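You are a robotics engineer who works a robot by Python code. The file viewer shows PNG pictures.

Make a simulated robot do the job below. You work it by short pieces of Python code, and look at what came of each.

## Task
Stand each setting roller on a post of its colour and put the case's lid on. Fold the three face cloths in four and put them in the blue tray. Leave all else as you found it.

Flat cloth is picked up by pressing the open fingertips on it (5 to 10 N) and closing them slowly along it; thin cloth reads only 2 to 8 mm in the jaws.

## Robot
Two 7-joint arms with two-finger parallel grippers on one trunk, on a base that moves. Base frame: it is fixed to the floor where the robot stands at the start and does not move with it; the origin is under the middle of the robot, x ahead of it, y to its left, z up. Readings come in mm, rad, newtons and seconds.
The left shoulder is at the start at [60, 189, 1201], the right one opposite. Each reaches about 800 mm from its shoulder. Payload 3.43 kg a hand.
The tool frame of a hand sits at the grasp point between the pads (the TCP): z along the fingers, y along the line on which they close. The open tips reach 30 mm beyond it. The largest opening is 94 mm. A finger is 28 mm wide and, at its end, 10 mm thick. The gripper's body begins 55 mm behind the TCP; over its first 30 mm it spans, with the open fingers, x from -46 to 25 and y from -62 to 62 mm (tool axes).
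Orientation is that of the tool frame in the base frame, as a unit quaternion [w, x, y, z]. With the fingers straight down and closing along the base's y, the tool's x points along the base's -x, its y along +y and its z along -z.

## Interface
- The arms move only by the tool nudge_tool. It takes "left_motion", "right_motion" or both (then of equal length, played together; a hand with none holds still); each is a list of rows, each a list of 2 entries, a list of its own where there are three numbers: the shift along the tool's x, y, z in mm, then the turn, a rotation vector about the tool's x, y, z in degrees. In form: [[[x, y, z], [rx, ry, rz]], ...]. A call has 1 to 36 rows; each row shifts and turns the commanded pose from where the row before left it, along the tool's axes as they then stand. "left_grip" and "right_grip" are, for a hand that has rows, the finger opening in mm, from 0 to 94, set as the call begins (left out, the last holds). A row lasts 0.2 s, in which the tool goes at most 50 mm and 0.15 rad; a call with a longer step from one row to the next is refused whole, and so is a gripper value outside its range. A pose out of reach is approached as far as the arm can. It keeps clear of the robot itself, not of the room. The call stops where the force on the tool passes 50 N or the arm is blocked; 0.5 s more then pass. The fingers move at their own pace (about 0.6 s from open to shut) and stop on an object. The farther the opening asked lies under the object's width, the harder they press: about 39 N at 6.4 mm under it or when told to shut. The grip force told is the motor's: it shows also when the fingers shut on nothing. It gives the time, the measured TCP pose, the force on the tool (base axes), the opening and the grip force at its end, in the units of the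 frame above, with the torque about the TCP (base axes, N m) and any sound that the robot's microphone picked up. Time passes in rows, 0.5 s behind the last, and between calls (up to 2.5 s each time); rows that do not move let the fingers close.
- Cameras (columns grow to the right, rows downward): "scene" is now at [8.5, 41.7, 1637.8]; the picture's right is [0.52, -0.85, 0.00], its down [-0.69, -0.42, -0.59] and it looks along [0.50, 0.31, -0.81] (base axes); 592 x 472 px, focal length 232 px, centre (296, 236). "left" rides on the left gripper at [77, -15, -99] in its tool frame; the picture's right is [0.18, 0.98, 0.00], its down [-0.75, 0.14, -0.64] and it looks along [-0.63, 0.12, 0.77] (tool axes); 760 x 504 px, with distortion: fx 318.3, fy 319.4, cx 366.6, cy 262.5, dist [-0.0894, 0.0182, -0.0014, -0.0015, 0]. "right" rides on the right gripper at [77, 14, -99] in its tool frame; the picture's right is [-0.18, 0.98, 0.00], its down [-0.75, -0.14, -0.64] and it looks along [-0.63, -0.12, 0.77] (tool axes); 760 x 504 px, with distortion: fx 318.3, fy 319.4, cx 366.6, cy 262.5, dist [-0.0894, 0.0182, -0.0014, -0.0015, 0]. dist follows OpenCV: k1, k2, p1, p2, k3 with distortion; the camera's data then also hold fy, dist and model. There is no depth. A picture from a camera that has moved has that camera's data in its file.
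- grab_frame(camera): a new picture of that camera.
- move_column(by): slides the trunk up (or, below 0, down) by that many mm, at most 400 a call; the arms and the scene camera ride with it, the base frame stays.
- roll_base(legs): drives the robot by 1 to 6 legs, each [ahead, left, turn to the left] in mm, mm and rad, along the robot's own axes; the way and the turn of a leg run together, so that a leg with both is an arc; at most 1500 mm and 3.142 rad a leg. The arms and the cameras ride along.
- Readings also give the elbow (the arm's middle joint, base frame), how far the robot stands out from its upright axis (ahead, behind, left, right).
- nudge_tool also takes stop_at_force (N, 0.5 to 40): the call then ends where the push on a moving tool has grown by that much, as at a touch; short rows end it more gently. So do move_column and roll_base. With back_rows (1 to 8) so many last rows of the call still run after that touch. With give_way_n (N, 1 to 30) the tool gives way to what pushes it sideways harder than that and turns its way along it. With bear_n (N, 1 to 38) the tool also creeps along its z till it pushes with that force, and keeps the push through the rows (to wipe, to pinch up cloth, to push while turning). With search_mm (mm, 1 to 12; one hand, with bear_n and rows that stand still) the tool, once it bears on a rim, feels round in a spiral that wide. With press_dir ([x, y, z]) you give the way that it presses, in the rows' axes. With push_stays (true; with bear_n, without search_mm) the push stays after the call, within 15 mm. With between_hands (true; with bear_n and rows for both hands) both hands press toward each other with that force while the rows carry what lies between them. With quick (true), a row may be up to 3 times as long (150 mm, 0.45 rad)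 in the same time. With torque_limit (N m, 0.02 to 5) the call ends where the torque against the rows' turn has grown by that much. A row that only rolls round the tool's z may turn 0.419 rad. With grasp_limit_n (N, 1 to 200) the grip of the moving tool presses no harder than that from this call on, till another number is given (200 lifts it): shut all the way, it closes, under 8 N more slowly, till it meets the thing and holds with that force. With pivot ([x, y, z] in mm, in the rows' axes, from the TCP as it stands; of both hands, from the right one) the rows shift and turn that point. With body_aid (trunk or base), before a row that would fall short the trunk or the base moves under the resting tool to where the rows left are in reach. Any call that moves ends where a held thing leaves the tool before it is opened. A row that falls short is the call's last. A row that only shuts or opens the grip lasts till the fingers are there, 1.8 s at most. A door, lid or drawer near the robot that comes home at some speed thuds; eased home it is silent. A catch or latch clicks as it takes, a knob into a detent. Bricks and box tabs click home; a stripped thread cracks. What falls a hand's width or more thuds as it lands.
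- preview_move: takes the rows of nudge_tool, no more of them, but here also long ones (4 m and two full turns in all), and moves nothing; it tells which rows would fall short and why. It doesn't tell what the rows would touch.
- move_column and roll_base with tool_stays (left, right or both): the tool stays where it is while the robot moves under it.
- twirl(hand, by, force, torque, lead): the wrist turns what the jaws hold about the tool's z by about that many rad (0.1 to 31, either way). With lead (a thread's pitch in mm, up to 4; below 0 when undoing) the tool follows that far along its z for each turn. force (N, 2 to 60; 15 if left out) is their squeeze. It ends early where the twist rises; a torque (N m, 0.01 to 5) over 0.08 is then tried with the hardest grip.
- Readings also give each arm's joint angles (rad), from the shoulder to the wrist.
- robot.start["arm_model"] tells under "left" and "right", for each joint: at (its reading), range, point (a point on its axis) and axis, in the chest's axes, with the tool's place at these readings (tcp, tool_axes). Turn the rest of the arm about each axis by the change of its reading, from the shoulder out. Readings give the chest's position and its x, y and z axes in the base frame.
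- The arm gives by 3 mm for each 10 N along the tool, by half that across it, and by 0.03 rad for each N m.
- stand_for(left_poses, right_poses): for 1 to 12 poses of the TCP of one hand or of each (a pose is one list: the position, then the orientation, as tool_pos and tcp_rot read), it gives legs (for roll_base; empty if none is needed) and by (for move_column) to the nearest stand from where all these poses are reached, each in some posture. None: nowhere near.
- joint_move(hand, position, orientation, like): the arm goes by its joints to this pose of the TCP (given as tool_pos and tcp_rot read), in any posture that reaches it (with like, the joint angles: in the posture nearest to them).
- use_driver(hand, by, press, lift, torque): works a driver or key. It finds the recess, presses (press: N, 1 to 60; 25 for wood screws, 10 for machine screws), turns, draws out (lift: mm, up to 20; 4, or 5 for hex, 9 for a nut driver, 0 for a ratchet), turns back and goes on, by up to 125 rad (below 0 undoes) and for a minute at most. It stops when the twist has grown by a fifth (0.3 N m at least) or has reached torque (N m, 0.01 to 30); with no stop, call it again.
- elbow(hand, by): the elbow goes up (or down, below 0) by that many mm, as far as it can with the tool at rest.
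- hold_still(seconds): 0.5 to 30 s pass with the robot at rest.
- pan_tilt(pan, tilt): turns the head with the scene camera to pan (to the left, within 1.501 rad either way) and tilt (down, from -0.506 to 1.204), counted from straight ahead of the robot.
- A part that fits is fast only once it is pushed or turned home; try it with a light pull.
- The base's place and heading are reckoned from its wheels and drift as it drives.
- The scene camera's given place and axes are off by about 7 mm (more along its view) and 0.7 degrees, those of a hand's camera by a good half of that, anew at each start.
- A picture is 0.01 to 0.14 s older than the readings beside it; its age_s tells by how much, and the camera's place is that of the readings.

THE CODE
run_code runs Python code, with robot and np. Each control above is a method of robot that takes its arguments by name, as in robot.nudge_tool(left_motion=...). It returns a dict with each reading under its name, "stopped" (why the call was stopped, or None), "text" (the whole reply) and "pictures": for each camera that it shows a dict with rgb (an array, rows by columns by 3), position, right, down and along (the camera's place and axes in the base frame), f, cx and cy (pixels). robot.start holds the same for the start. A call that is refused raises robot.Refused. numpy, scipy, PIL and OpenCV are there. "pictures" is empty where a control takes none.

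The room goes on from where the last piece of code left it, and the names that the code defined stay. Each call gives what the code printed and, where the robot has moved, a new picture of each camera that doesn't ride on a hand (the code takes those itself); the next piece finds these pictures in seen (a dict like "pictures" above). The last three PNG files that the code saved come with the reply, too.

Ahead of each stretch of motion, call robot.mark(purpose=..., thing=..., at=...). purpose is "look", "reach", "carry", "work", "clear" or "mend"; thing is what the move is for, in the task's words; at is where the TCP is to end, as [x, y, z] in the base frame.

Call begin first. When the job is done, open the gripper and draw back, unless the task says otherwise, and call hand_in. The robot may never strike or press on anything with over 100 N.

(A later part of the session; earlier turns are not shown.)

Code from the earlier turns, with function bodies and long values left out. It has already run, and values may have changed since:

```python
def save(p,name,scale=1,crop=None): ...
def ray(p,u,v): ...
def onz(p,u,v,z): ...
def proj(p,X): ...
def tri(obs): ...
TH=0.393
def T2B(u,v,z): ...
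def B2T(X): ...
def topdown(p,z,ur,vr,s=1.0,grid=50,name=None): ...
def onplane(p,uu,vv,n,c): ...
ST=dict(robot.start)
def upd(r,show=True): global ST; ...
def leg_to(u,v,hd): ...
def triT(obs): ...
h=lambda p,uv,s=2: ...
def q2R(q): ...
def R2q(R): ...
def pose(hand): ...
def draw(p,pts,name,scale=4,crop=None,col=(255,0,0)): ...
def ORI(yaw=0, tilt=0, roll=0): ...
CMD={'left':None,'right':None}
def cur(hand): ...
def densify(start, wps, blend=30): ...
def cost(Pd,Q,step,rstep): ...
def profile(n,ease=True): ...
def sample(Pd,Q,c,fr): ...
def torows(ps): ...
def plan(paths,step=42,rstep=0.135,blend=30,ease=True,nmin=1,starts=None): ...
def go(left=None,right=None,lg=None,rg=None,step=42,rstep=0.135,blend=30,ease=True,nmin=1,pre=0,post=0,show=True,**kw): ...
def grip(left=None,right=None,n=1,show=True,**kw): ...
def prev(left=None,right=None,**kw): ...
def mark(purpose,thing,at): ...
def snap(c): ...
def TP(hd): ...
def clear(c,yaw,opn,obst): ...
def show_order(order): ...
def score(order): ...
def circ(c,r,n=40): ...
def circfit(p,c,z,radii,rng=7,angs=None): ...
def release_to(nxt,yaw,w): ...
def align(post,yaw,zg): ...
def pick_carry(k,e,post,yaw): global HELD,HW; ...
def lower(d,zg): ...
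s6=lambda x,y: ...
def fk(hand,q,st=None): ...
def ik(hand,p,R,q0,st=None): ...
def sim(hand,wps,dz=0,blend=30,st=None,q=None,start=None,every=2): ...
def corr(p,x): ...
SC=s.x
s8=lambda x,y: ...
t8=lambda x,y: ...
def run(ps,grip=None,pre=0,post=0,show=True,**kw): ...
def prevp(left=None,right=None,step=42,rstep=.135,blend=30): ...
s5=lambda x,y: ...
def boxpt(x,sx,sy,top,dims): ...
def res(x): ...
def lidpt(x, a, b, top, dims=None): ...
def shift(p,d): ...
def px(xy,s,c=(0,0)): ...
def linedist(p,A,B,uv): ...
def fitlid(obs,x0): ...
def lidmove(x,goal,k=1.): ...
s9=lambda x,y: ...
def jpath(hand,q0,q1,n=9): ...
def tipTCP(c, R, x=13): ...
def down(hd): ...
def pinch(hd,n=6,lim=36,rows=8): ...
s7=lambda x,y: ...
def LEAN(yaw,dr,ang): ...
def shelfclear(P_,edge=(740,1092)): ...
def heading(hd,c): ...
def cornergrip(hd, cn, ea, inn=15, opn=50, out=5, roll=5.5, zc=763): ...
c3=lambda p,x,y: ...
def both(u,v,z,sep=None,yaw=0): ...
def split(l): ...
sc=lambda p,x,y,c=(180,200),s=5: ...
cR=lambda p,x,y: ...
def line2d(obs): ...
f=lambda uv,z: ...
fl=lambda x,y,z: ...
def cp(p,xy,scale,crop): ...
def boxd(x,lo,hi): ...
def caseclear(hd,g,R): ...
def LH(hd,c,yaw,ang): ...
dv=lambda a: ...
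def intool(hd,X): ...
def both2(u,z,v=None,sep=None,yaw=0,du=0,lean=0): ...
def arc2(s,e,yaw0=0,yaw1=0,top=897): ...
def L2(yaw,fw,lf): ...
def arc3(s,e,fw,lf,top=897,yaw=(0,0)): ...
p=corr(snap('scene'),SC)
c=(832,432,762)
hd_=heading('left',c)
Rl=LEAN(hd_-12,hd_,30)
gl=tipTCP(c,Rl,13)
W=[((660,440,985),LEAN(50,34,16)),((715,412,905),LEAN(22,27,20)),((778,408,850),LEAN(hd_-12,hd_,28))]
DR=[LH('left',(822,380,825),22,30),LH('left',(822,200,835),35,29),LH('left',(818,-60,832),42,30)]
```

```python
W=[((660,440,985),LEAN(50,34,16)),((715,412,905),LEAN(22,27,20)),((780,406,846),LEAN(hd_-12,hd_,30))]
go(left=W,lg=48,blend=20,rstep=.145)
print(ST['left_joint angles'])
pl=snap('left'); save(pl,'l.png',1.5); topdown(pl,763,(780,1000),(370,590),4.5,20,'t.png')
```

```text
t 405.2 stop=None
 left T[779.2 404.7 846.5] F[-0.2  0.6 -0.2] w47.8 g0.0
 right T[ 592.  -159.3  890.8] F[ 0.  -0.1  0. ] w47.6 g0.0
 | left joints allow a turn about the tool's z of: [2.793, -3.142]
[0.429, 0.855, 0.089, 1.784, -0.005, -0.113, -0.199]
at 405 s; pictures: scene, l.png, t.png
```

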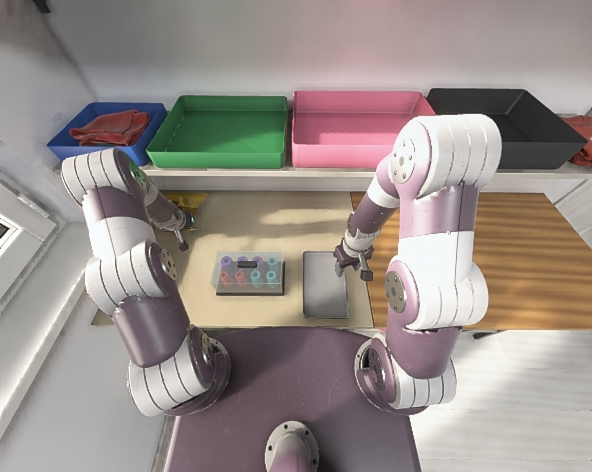

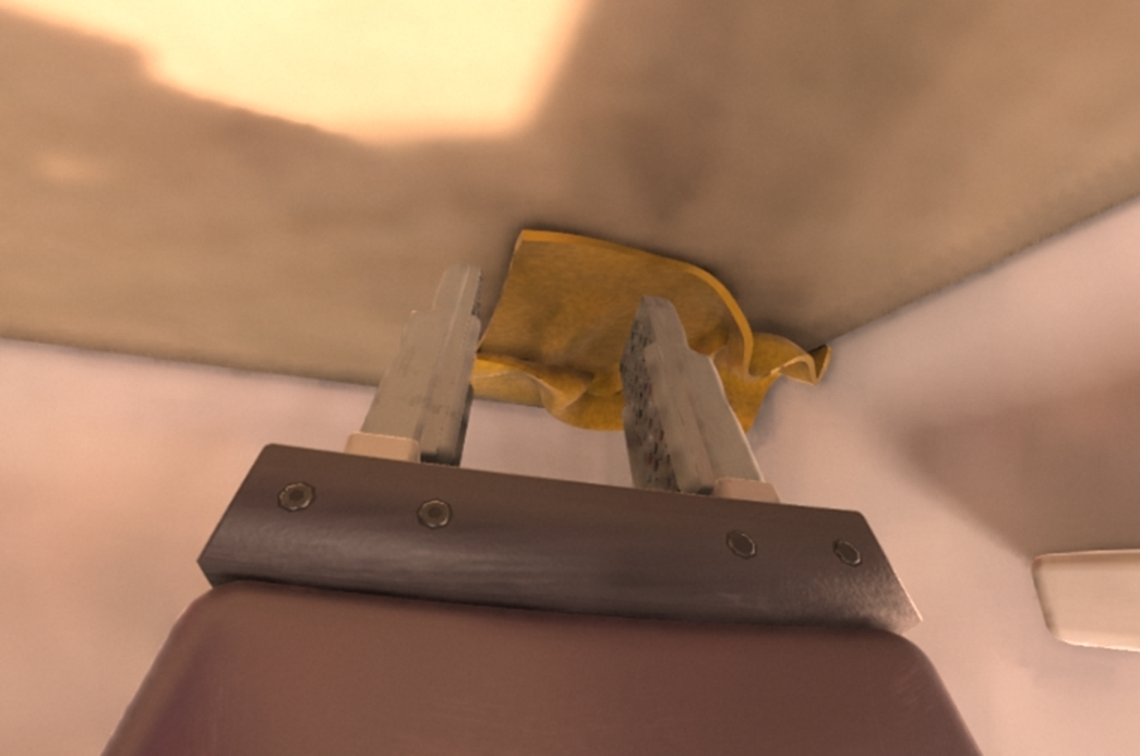

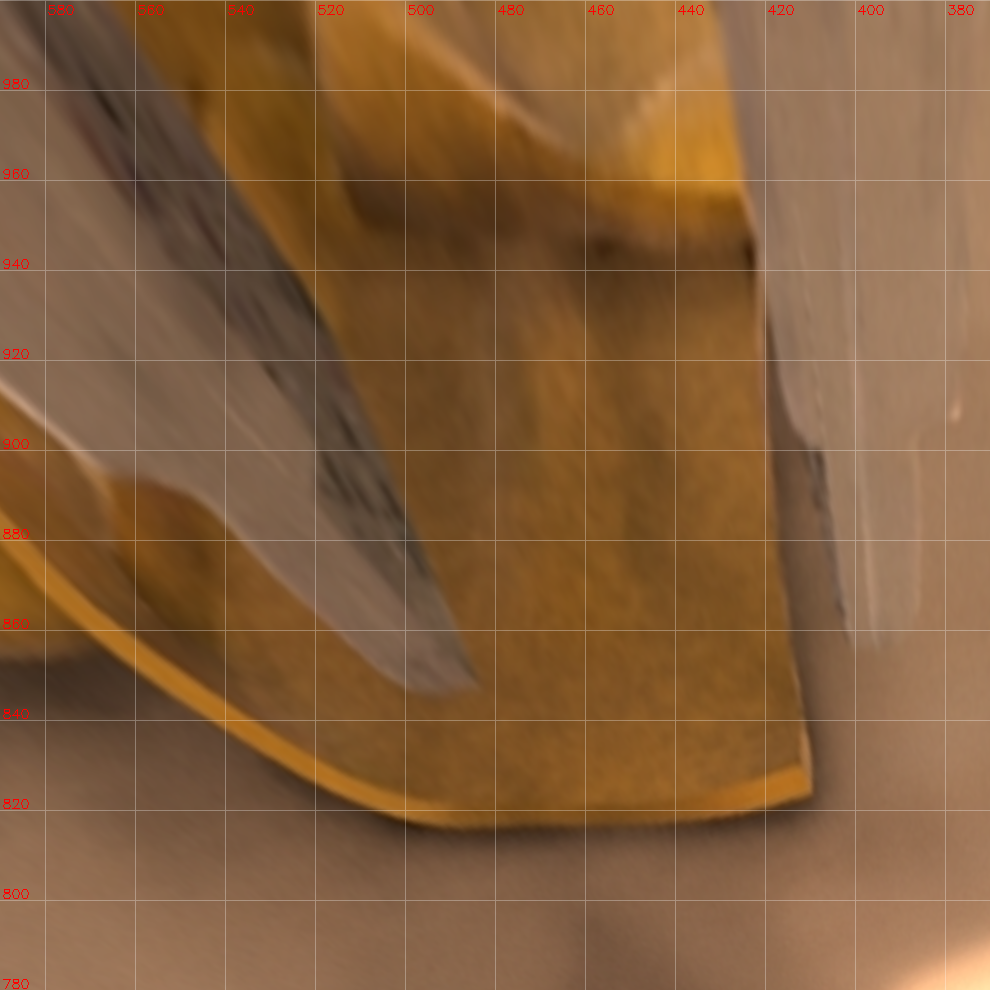

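```python
c=(834,431,762); Rl=LEAN(11,22.5,31); gl=tipTCP(c,Rl,13); print(gl)
W=[(tuple(gl+[-12,-5,28]),Rl),(tuple(gl+[0,0,15]),Rl)]
if prevp(left=W+[(tuple(gl),Rl)],blend=8):
    mark('reach','yellow face cloth',tuple(gl))
    go(left=W,step=25,blend=8)
    go(left=[(tuple(gl+[0,0,-10]),Rl)],step=4,stop_at_force=4,ease=False)
    pl=snap('left'); save(pl,'l0.png',1.2)
    r=pinch('left',n=6,lim=200)
    pl=snap('left'); save(pl,'l.png',1.5)
print(ST['left_joint angles'])
```

```text
[830.8 426.9 794.3]
2 rows: every row is in reach
t 406.3 stop=None
 left T[830.4 426.1 809.4] F[-0.8  0.8 -0.1] w47.8 g0.1
 right T[ 592.3 -159.2  890.7] F[-0.1  0.1  0. ] w47.6 g0.0
 | left joints allow a turn about the tool's z of: [5.585, -3.142]
t 408.0 stop=stopped in row 6 (left hand): the force on the tool changed by as much as was asked; the commanded pose now lies on the row's line, as far along as the tool got
 left T[830.6 425.6 793.8] F[0.1 0.5 0.7] w47.8 g0.1
 right T[ 592.1 -159.4  890.7] F[-0.3 -0.2  0. ] w47.6 g0.1
 | left joints allow a turn about the tool's z of: [5.585, -3.142] | stopped in row 6 (left hand): the force on the tool changed by as much as was asked; the commanded pose now lies on the row's line, as far along as the tool got
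t 410.6 stop=None
 left T[831.1 426.5 793.2] F[-1.  -0.5  6.4] w4.1 g39.2
 right T[ 591.9 -159.8  891. ] F[-0.3 -0.1 -0.1] w47.6 g0.1
 | left joints allow a turn about the tool's z of: [5.585, -3.142]
[0.433, 1.155, -0.024, 1.513, -0.288, -0.049, 0.066]
at 411 s; pictures: scene, l0.png, l.png
```

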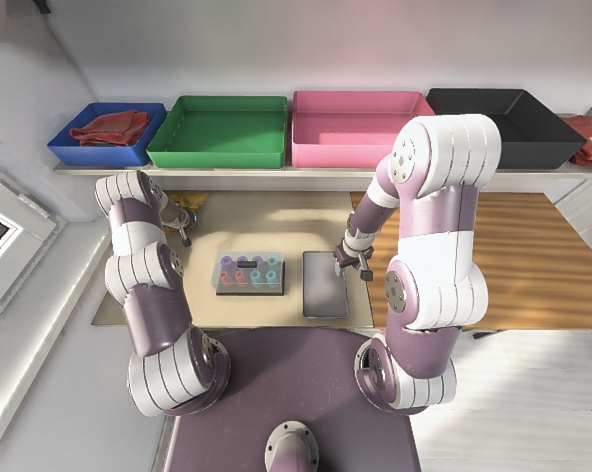

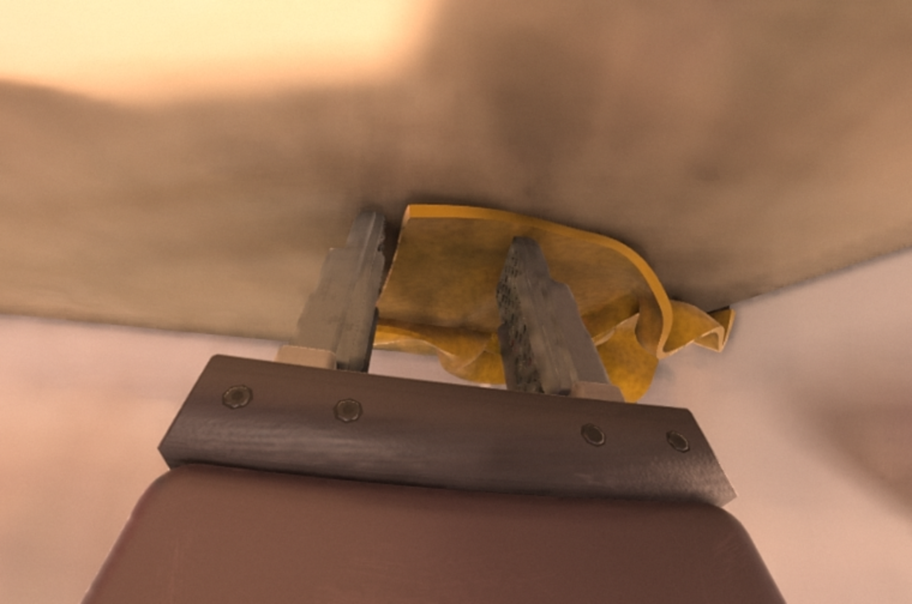

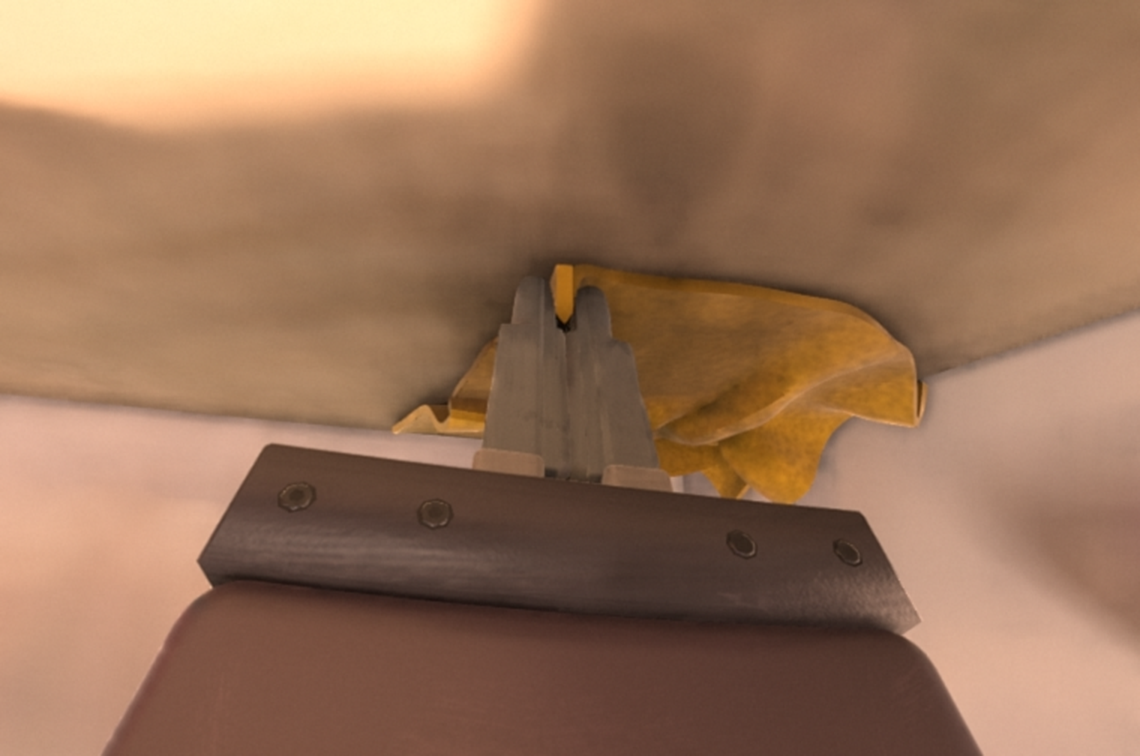

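```python
DR=[LH('left',(808,385,820),18,32),LH('left',(812,220,830),32,33),LH('left',(814,10,830),40,33)]
WR=[((590,-250,895),ORI(30))]
q=sim('left',DR,every=2,blend=20)
if prevp(left=DR,right=WR,step=28):
    mark('carry','yellow face cloth',DR[-1][0])
    go(left=DR,right=WR,step=28,blend=20)
    print(ST['left_joint angles'])
    p=corr(snap('scene'),SC); save(p,'s.png',5,(170,160,390,310))
    pl=snap('left'); save(pl,'l.png',1.4)
    pr=snap('right'); save(pr,'r.png',1.4)
```

```text
[831.1 426.5 793.2] err 0 q [ 43 117  -4 151 -32  -5  10] elb [ 586.9  320.1 1189.2] wr [733.1 385.8 968.6] shelf 14
[809.  376.2 819.8] err 0 q [ 36 100   3 172  -4 -16   1] elb [ 578.7  293.5 1230. ] wr [707.2 340.5 994.1] shelf 19
[810.1 296.8 825.3] err 0 q [ 21  94   5 181  -3 -21  27] elb [ 583.1  251.5 1242.7] wr [703.9 276.3 999.5] shelf 17
[812.  217.2 829.8] err 0 q [  5  91   6 185   0 -25  51] elb [ 584.8  207.4 1248.8] wr [ 701.6  212.6 1002.4] shelf 17
[812.8 137.5 830. ] err 0 q [-11  92   6 184   2 -23  71] elb [ 583.9  163.3 1247.8] wr [ 704.2  149.4 1003.5] shelf 15
[813.5  57.8 830. ] err 0 q [-26  95   4 178   1 -19  92] elb [ 579.7  121.3 1241.5] wr [ 707.5   86.4 1003.1] shelf 14
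[814.  10. 830.] err 0 q [-34  98   2 172   0 -16 105] elb [ 576.1   97.4 1234.8] wr [ 709.2   48.6 1001.9] shelf 15
17 rows: every row is in reach
t 415.2 stop=None
 left T[812.3  10.  827.5] F[0.5 0.7 0.3] w3.8 g39.2
 right T[ 590.4 -251.2  894. ] F[-0.4  0.   0. ] w47.6 g0.1
 | left joints allow a turn about the tool's z of: [4.014, -1.92] | right joints allow a turn about the tool's z of: [3.665, -2.269]
[-0.342, 0.929, 0.12, 1.676, -0.003, -0.157, 1.049]
at 415 s; pictures: scene, s.png, l.png, r.png
```

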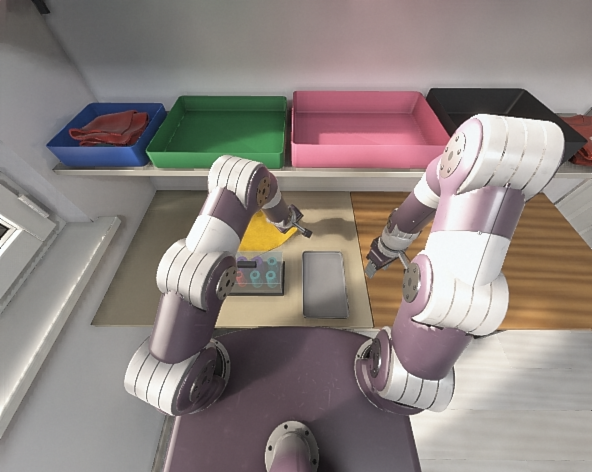

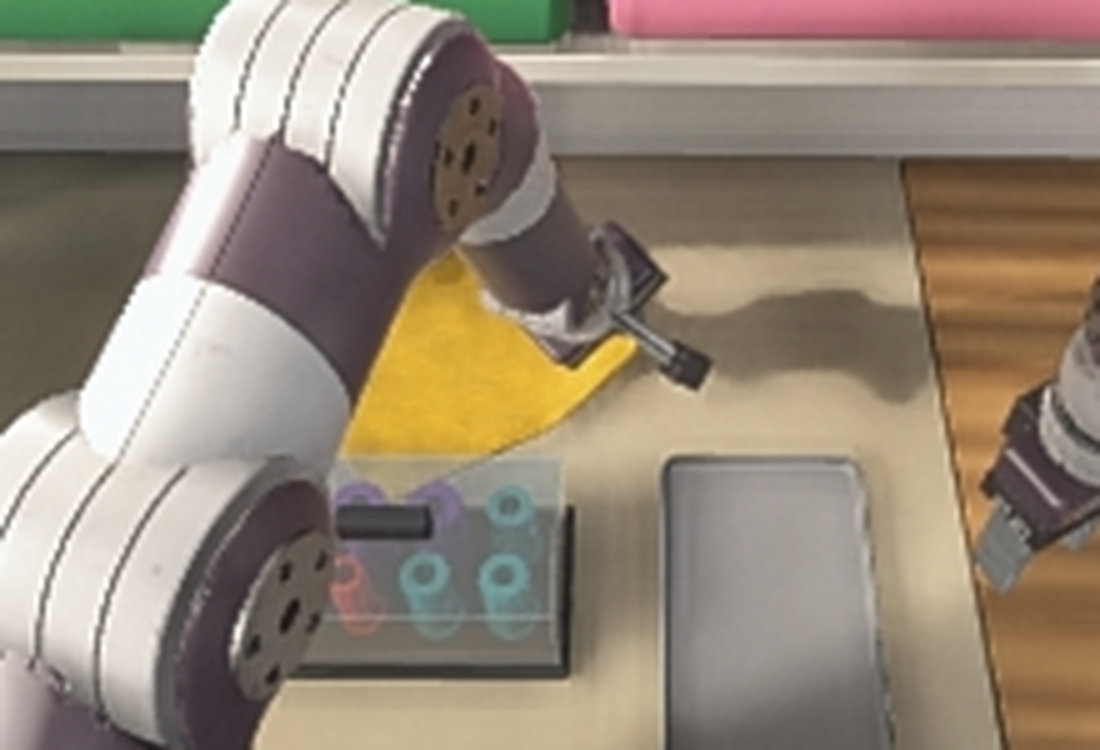

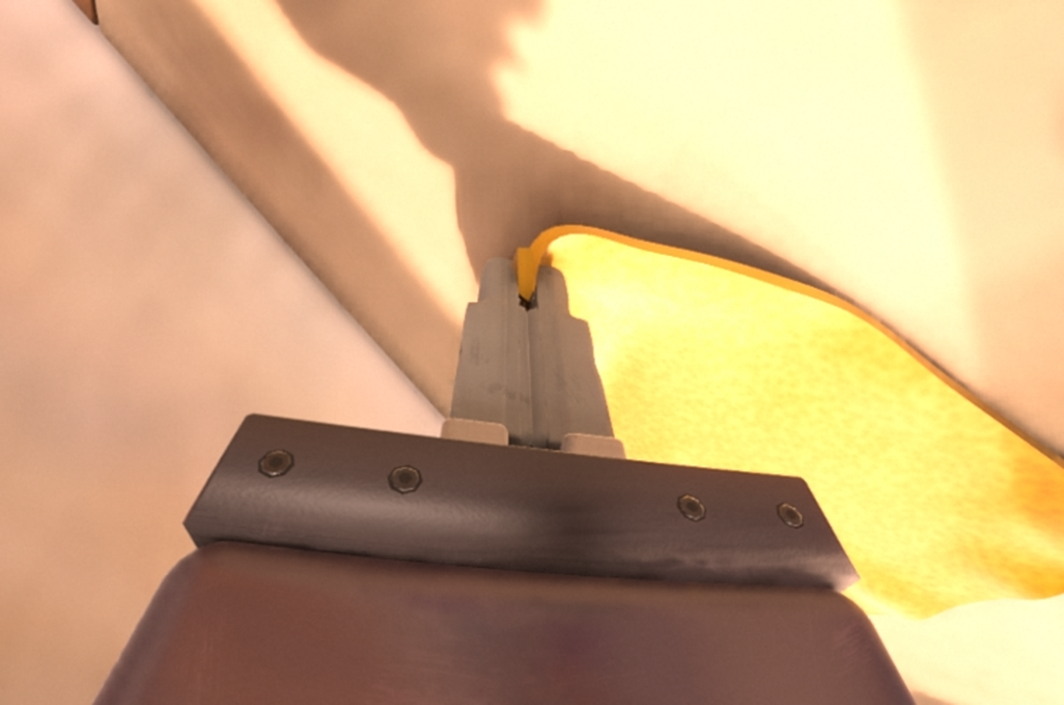

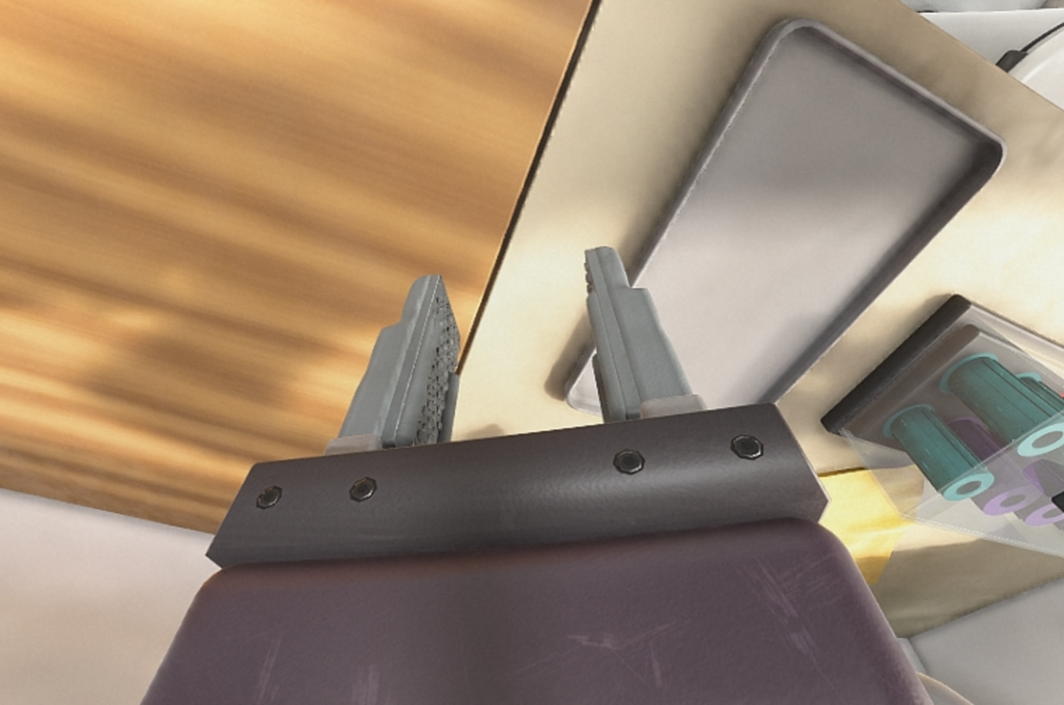

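```python
mark('carry','yellow face cloth',(738,-490,828))
l2=leg_to(170,-490,TH)
r=upd(robot.roll_base(legs=[[-4,-370,0],[l2[0]+4,l2[1]+370,l2[2]]])); CMD['left']=CMD['right']=None
print(B2T([*ST['robot x, y, heading'][:2],0]),ST['robot x, y, heading'])
p=corr(snap('scene'),SC); save(p,'s.png',2)
topdown(p,763,(420,1050),(-800,50),1.3,50,'t.png')
pl=snap('left'); save(pl,'l.png',1.4)
```

```text
t 419.2 stop=None
 left T[ 732.2 -488.   826.9] F[ 0.1  1.  -0.4] w3.8 g39.1
 right T[ 508.6 -748.4  893.9] F[-0.1  0.  -0.1] w47.6 g0.1
[ 168.4 -489.6    0. ] [343.1, -387.8, 0.377]
at 419 s; pictures: scene, s.png, t.png, l.png
```

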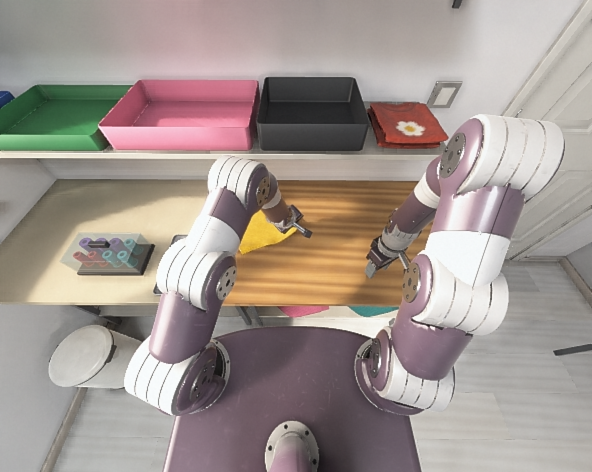

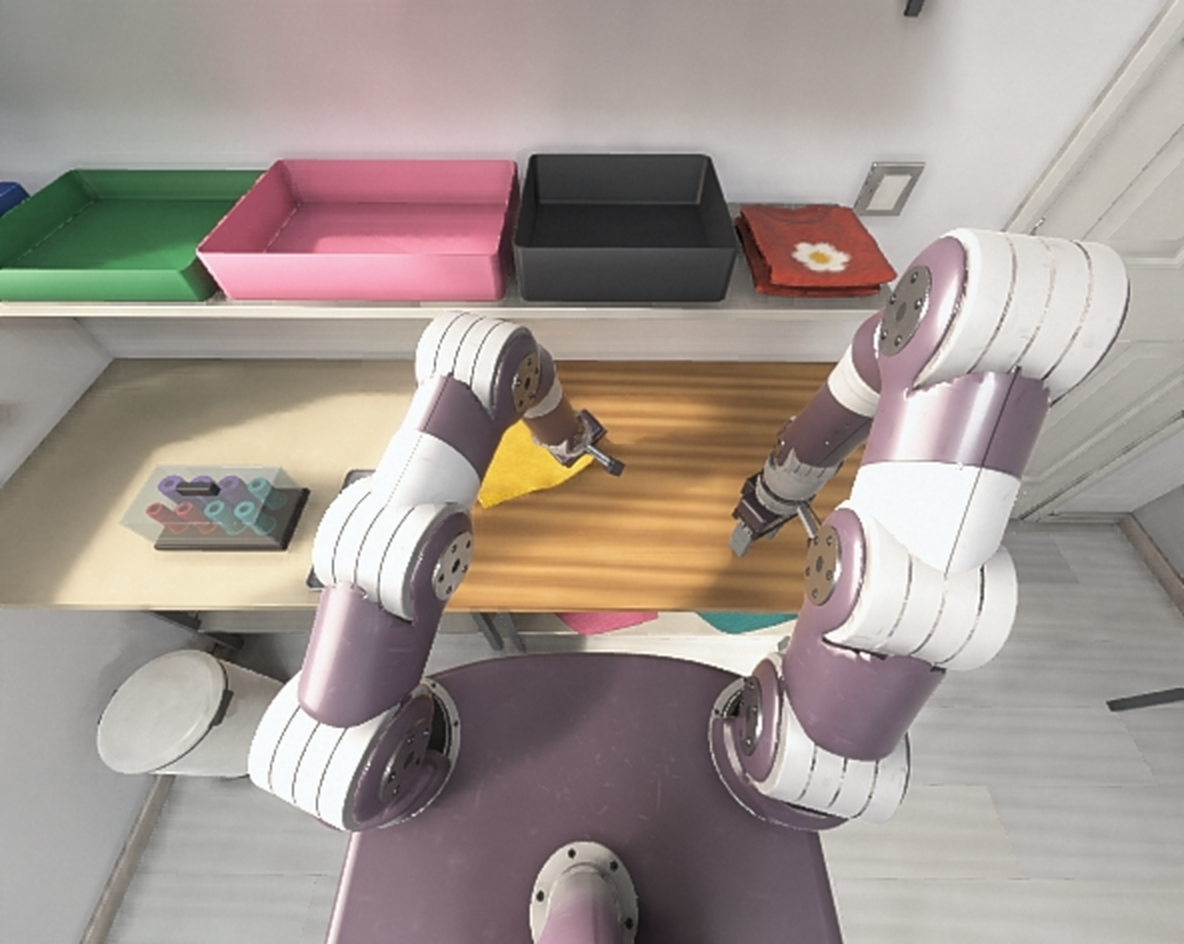

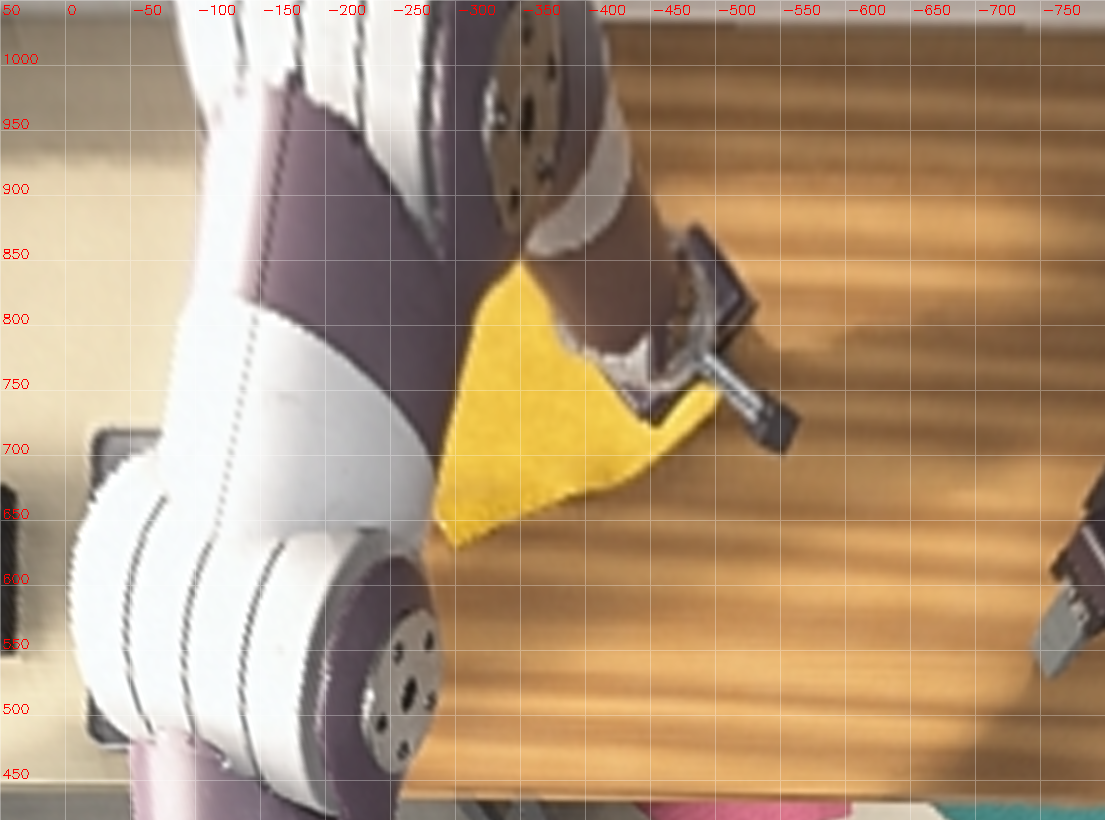

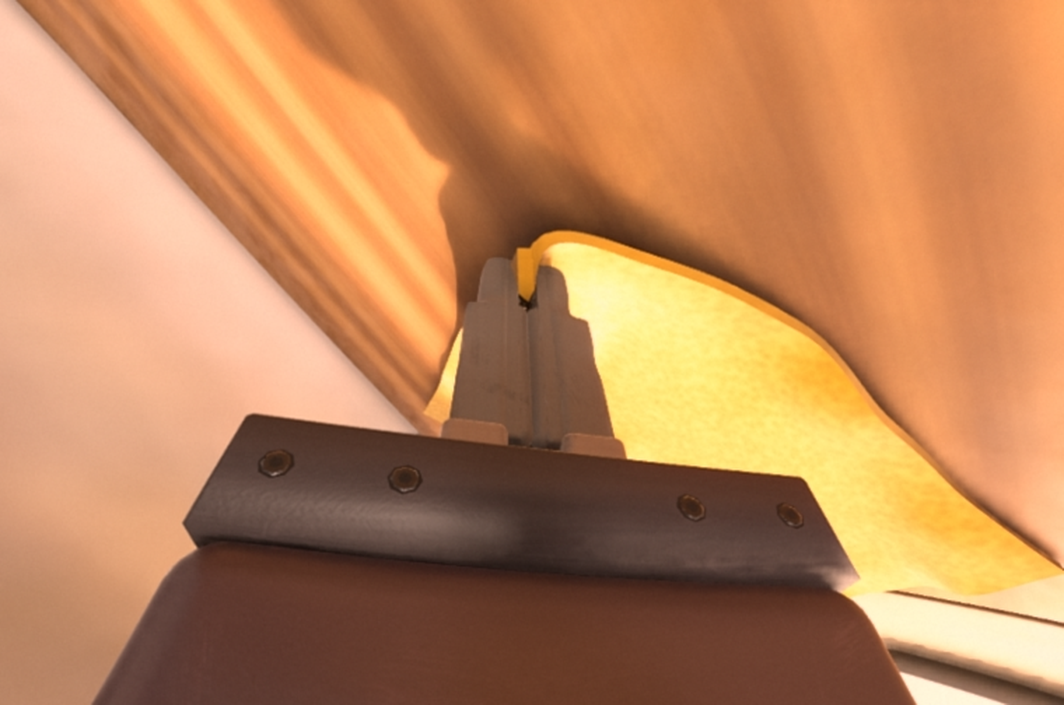

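```python
def tract(pts,tr=77,l=225):
    P=np.array(pts,float);c=P[0]+l*dv(tr)[:2];out=[]
    for a,b in zip(P[:-1],P[1:]):
        for t in np.linspace(0,1,40)[1:]:
            A=a+(b-a)*t;d=c-A;c=A+l*d/np.linalg.norm(d)
        ang=np.degrees(np.arctan2(*(c-A)[::-1]));out.append(ang)
        print(np.round(A),'trail %.0f'%ang,'travel %.0f'%(np.degrees(np.arctan2(*(a-b)[::-1]))),'B',np.round(A+245*dv(ang+45)[:2]),'D',np.round(A+255*dv(ang-45)[:2]),'C',np.round(A+365*dv(ang)[:2]))
    return out
pts=[(752,-495),(690,-550),(600,-575),(520,-545),(478,-470),(465,-380)]
tr=tract(pts)
DR=[LH('left',(676,-544,826),tr[0]-41,25),LH('left',(592,-570,825),tr[1]-41,14),LH('left',(518,-543,824),tr[2]-41,6),LH('left',(478,-470,824),tr[3]-41,0),LH('left',(465,-380,824),tr[4]-41,0)]
sim('left',DR,every=2,blend=35);prevp(left=DR,step=26,blend=35)
```

```text
[ 690. -550.] trail 67 travel 42 B [ 600. -322.] D [ 927. -456.] C [ 835. -215.]
[ 600. -575.] trail 51 travel 16 B [ 576. -331.] D [ 854. -550.] C [ 832. -293.]
[ 520. -545.] trail 32 travel -21 B [ 577. -307.] D [ 768. -604.] C [ 831. -354.]
[ 478. -470.] trail 10 travel -61 B [ 618. -269.] D [ 687. -616.] C [ 837. -406.]
[ 465. -380.] trail -13 travel -82 B [ 672. -249.] D [ 602. -595.] C [ 821. -460.]
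[ 732.2 -488.   826.9] err 0 q [-34  93  12 167  -1 -16 106] elb [ 495.9 -399.7 1232.5] wr [ 627.8 -448.7  998.9] shelf 91
[ 692.  -527.4  826.3] err 0 q [-44  90  12 170  -2  -6  99] elb [ 480.6 -423.6 1241.5] wr [ 607.9 -485.8 1008.6] shelf 106
[ 631.6 -557.7  825.5] err 0 q [-55  86  12 176   3   7  84] elb [ 458.9 -446.9 1254.4] wr [ 575. -521. 1019.] shelf 132
[ 573.  -562.1  824.7] err 0 q [-63  80  14 186   3  14  69] elb [ 439.3 -459.4 1267.3] wr [ 539.2 -535.3 1025.1] shelf 164
[ 523.3 -539.4  824.1] err 0 q [-66  72  18 198   6  14  46] elb [ 425.9 -458.6 1280.4] wr [ 505.9 -523.1 1027.7] shelf 194
[ 492.4 -496.2  824. ] err 0 q [-62  65  23 210   6  12  17] elb [ 424.4 -444.1 1290.3] wr [ 486.8 -490.1 1028.8] shelf 211
[ 474.3 -443.3  824. ] err 0 q [-51  57  31 220   4   5 -17] elb [ 430.3 -417.4 1297.1] wr [ 473.8 -442.5 1029. ] shelf 210
[ 466.7 -391.6  824. ] err 0 q [-35  53  35 228  -5  -3 -47] elb [ 441.3 -381.9 1300.4] wr [ 466.8 -391.5 1029. ] shelf 203
[ 465. -380.  824.] err 0 q [-31  52  37 229  -3  -4 -58] elb [ 443.  -372.8 1300.7] wr [ 465.1 -380.  1029. ] shelf 203
18 rows: every row is in reach
at 419 s; pictures: scene
```

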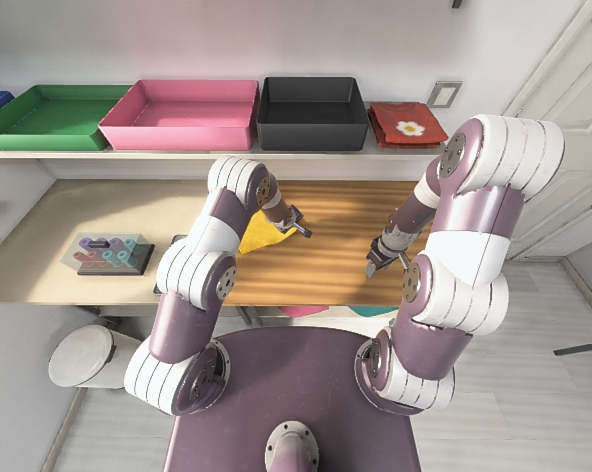

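```python
mark('carry','yellow face cloth',DR[-1][0])
go(left=DR,step=26,blend=35)
print(ST['left_joint angles'],ST['right_joint angles'])
p=corr(snap('scene'),SC); topdown(p,763,(420,950),(-780,-150),1.8,50,'t.png')
pl=snap('left'); save(pl,'l.png',1.4)
pr=snap('right'); save(pr,'r.png',1.4)
```

```text
t 423.4 stop=None
 left T[ 465.1 -380.4  823.9] F[0.  0.6 0. ] w3.8 g39.1
 right T[ 508.3 -748.4  893.8] F[-0.3 -0.1  0.1] w47.6 g0.0
 | left joints allow a turn about the tool's z of: [5.236, -6.283]
[-0.311, 0.422, 0.51, 2.215, -0.375, -0.012, -0.229] [0.227, 0.499, 0.005, 2.354, 0.003, 0.279, -0.761]
at 423 s; pictures: scene, t.png, l.png, r.png
```

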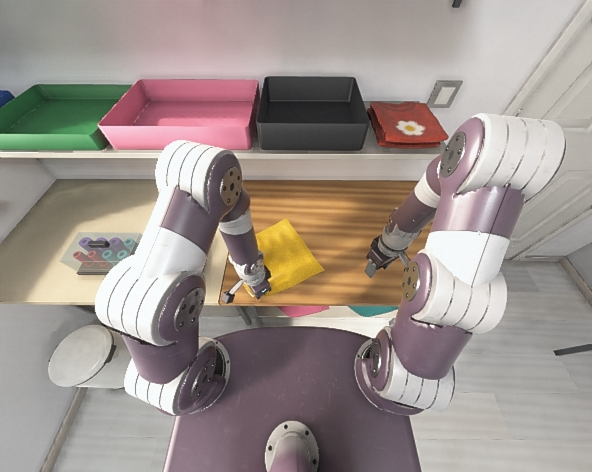

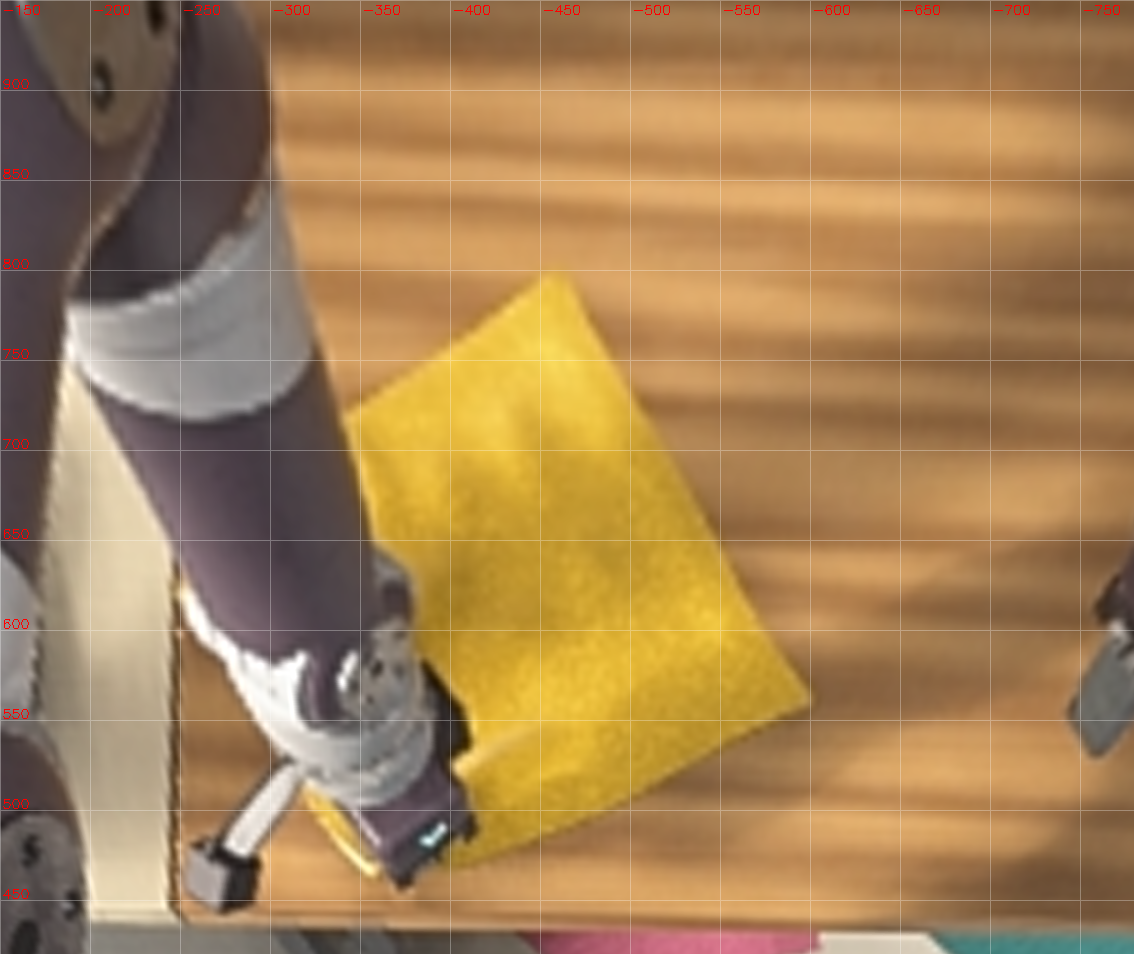

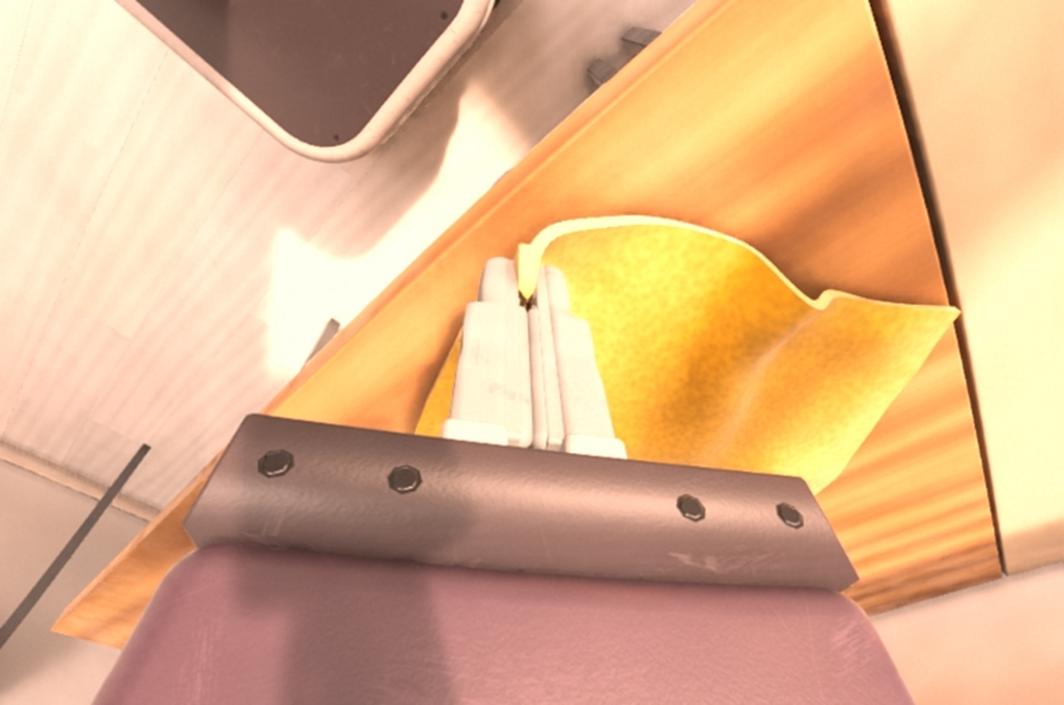

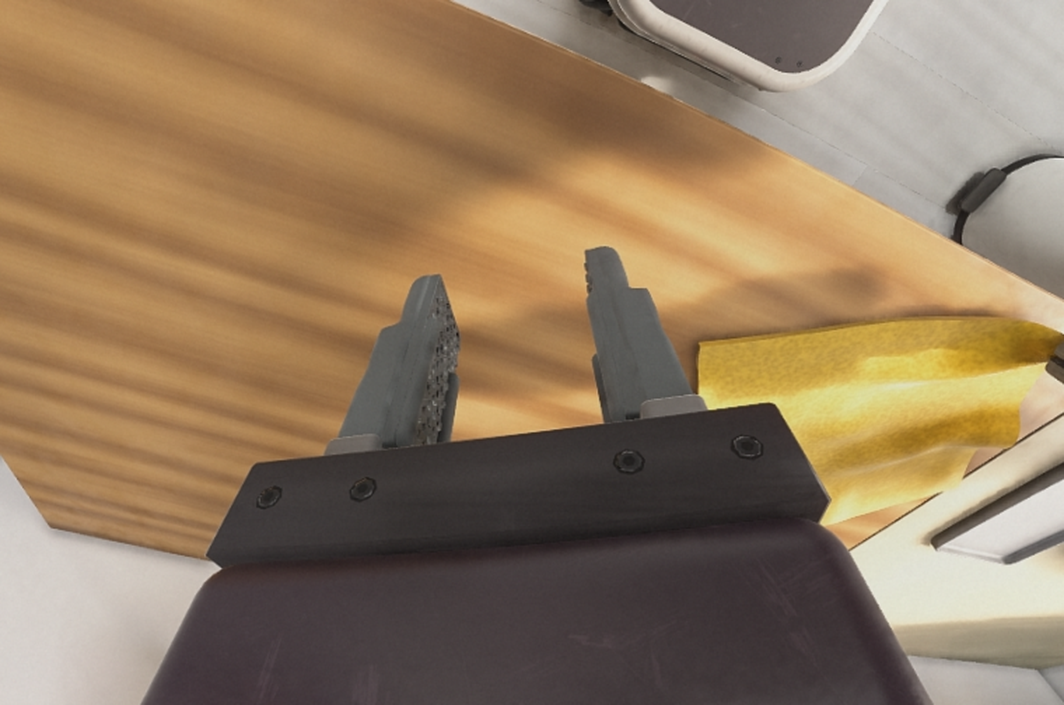

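```python
cn=B2T(onz(*h(pr,(699,342),1.4),764)); e1=B2T(onz(*h(pr,(790,332),1.4),764)); print(cn,np.degrees(np.arctan2(*(e1-cn)[[1,0]])))
gr,Rr=cornergrip('right',(560,-601),118,inn=15,opn=48,out=5,roll=5.5); print(gr)
W=[(tuple(gr+[-8,-20,60]),Rr),(tuple(gr+[0,0,16]),Rr)]
sim('right',W,every=3,blend=15)
if prevp(right=W):
    mark('reach','yellow face cloth',tuple(gr))
    go(right=W,blend=15,rstep=.145)
    pr=snap('right'); save(pr,'r.png',1.4); topdown(pr,764,(500,660),(-660,-500),5,20,'t.png')
```

```text
[ 556.7 -604.   764. ] 116.72572159473599
[ 566.9 -579.7  792.9]
[ 508.3 -748.4  893.8] err 0 q [ 22  50   1 235   0  28 -75] elb [ 402.7 -722.9 1349.1] wr [ 507.9 -748.4 1098.8] shelf 184
[ 519.2 -716.6  885. ] err 0 q [ 11  53   2 234  -2  23 -95] elb [ 414.1 -702.9 1343.3] wr [ 514.3 -715.1 1090. ] shelf 178
[ 531.9 -679.1  874.7] err 0 q [  -2   57    3  232   -4   18 -119] elb [ 426.1 -678.5 1334.9] wr [ 521.6 -677.8 1079.5] shelf 171
[ 544.6 -641.6  864.4] err 0 q [ -13   61    3  228   -3   15 -147] elb [ 436.3 -654.  1324.9] wr [ 529.3 -642.6 1068.8] shelf 164
[ 559.5 -598.3  847.1] err 0 q [ -25   69    3  220    1   13 -179] elb [ 449.5 -625.3 1307.3] wr [ 540.5 -603.3 1051.2] shelf 156
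[ 566.9 -579.7  808.9] err 0 q [ -30   81    5  211   -2    7 -176] elb [ 472.4 -607.3 1274.1] wr [ 547.6 -585.3 1012.9] shelf 154
14 rows: every row is in reach
t 426.5 stop=None
 left T[ 464.6 -379.8  823.7] F[ 0.   0.1 -0.2] w3.8 g39.0
 right T[ 566.5 -578.8  809.2] F[-0.4 -0.2  0.6] w47.6 g0.0
 | right joints allow a turn about the tool's z of: [4.887, -1.396]
at 427 s; pictures: scene, r.png, t.png
```

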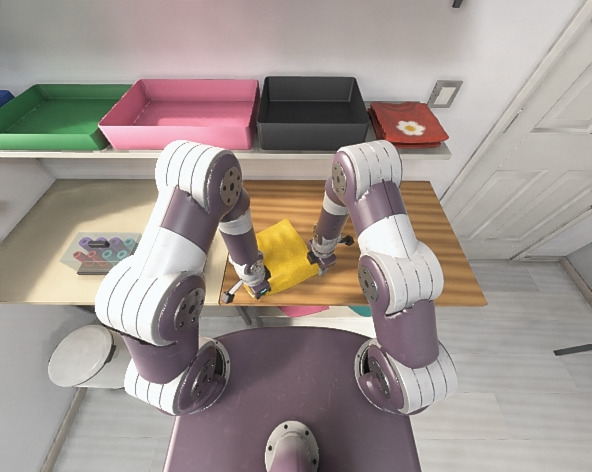

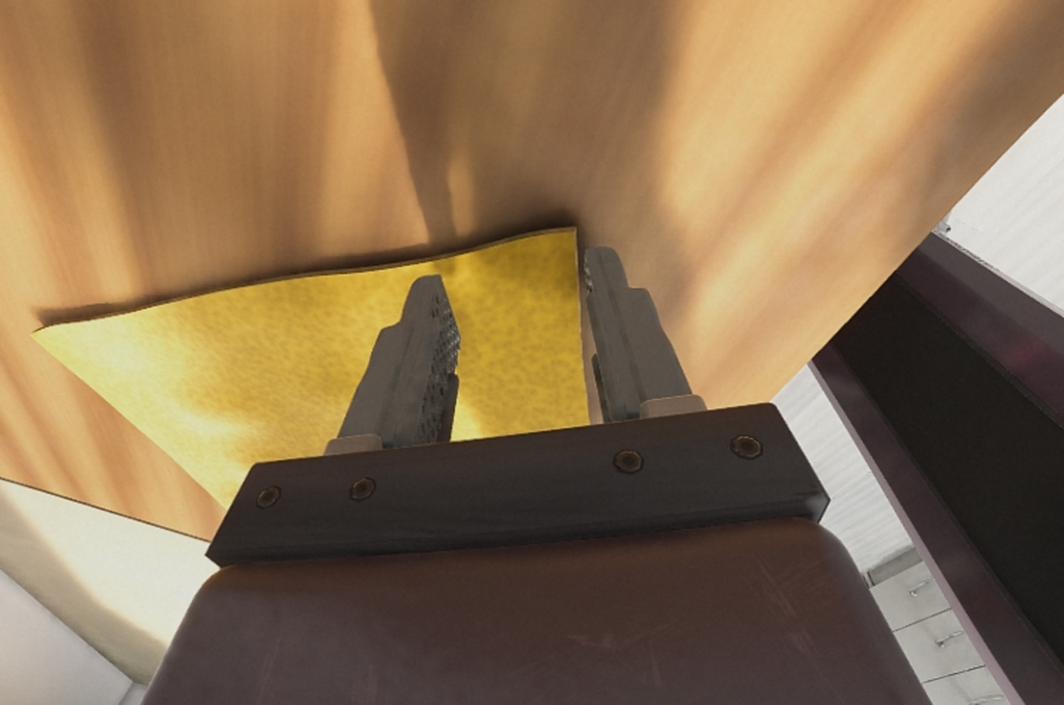

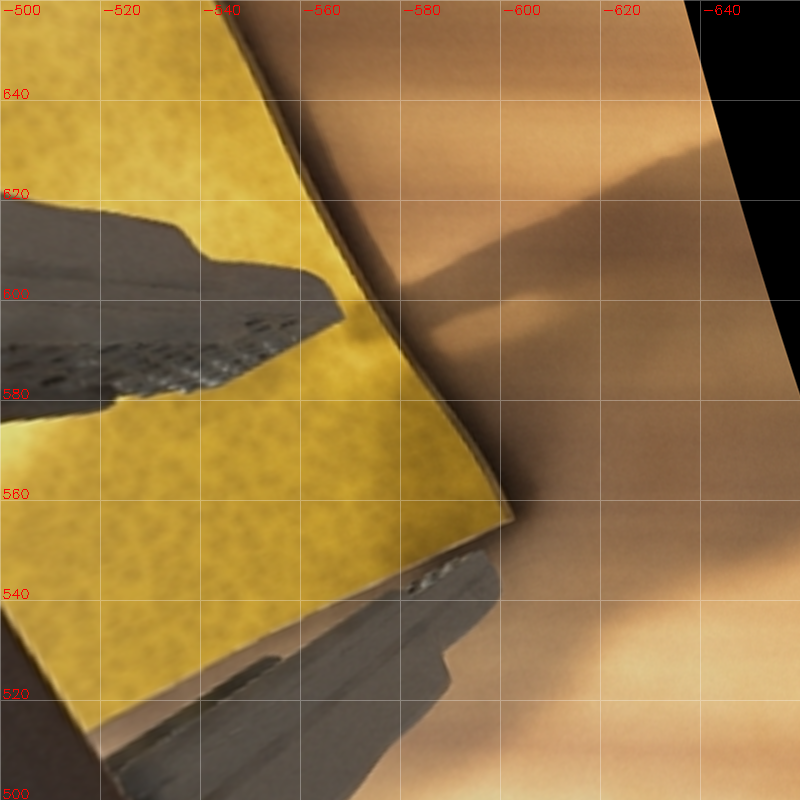

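```python
gr,Rr=cornergrip('right',(556,-603),117,inn=17,opn=48,out=5,roll=5.5); print(gr)
go(right=[(tuple(gr+[0,0,10]),Rr),(tuple(gr+[0,0,-6]),Rr)],step=4,stop_at_force=4,ease=False,blend=3)
r=pinch('right',n=6,lim=200)
pr=snap('right'); save(pr,'r.png',1.4)
tips=lambda hd:B2T(pose(hd)[0]+pose(hd)[1]@[0,0,30.])
print(tips('left'),tips('right'),np.linalg.norm(tips('left')-tips('right')))
```

```text
[ 562.4 -580.   792.9]
t 428.2 stop=stopped in row 6 (right hand): the force on the tool changed by as much as was asked; the commanded pose now lies on the row's line, as far along as the tool got
 left T[ 464.5 -379.7  823.6] F[-0.1  0.2 -0.2] w3.8 g38.7
 right T[ 562.1 -579.   795.3] F[-0.7 -0.1  0.6] w47.6 g0.1
 | right joints allow a turn about the tool's z of: [5.411, -2.269] | stopped in row 6 (right hand): the force on the tool changed by as much as was asked; the commanded pose now lies on the row's line, as far along as the tool got
t 434.7 stop=None
 left T[ 464.5 -379.8  823.6] F[0.  0.3 0.1] w3.8 g39.1
 right T[ 562.5 -578.8  795.9] F[-0.1 -1.2  5.7] w3.7 g16.9
 | right joints allow a turn about the tool's z of: [6.283, -4.014]
[ 464.5 -380.   793.6] [ 565.4 -578.   766. ] 223.97422380604198
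at 435 s; pictures: scene, r.png
```

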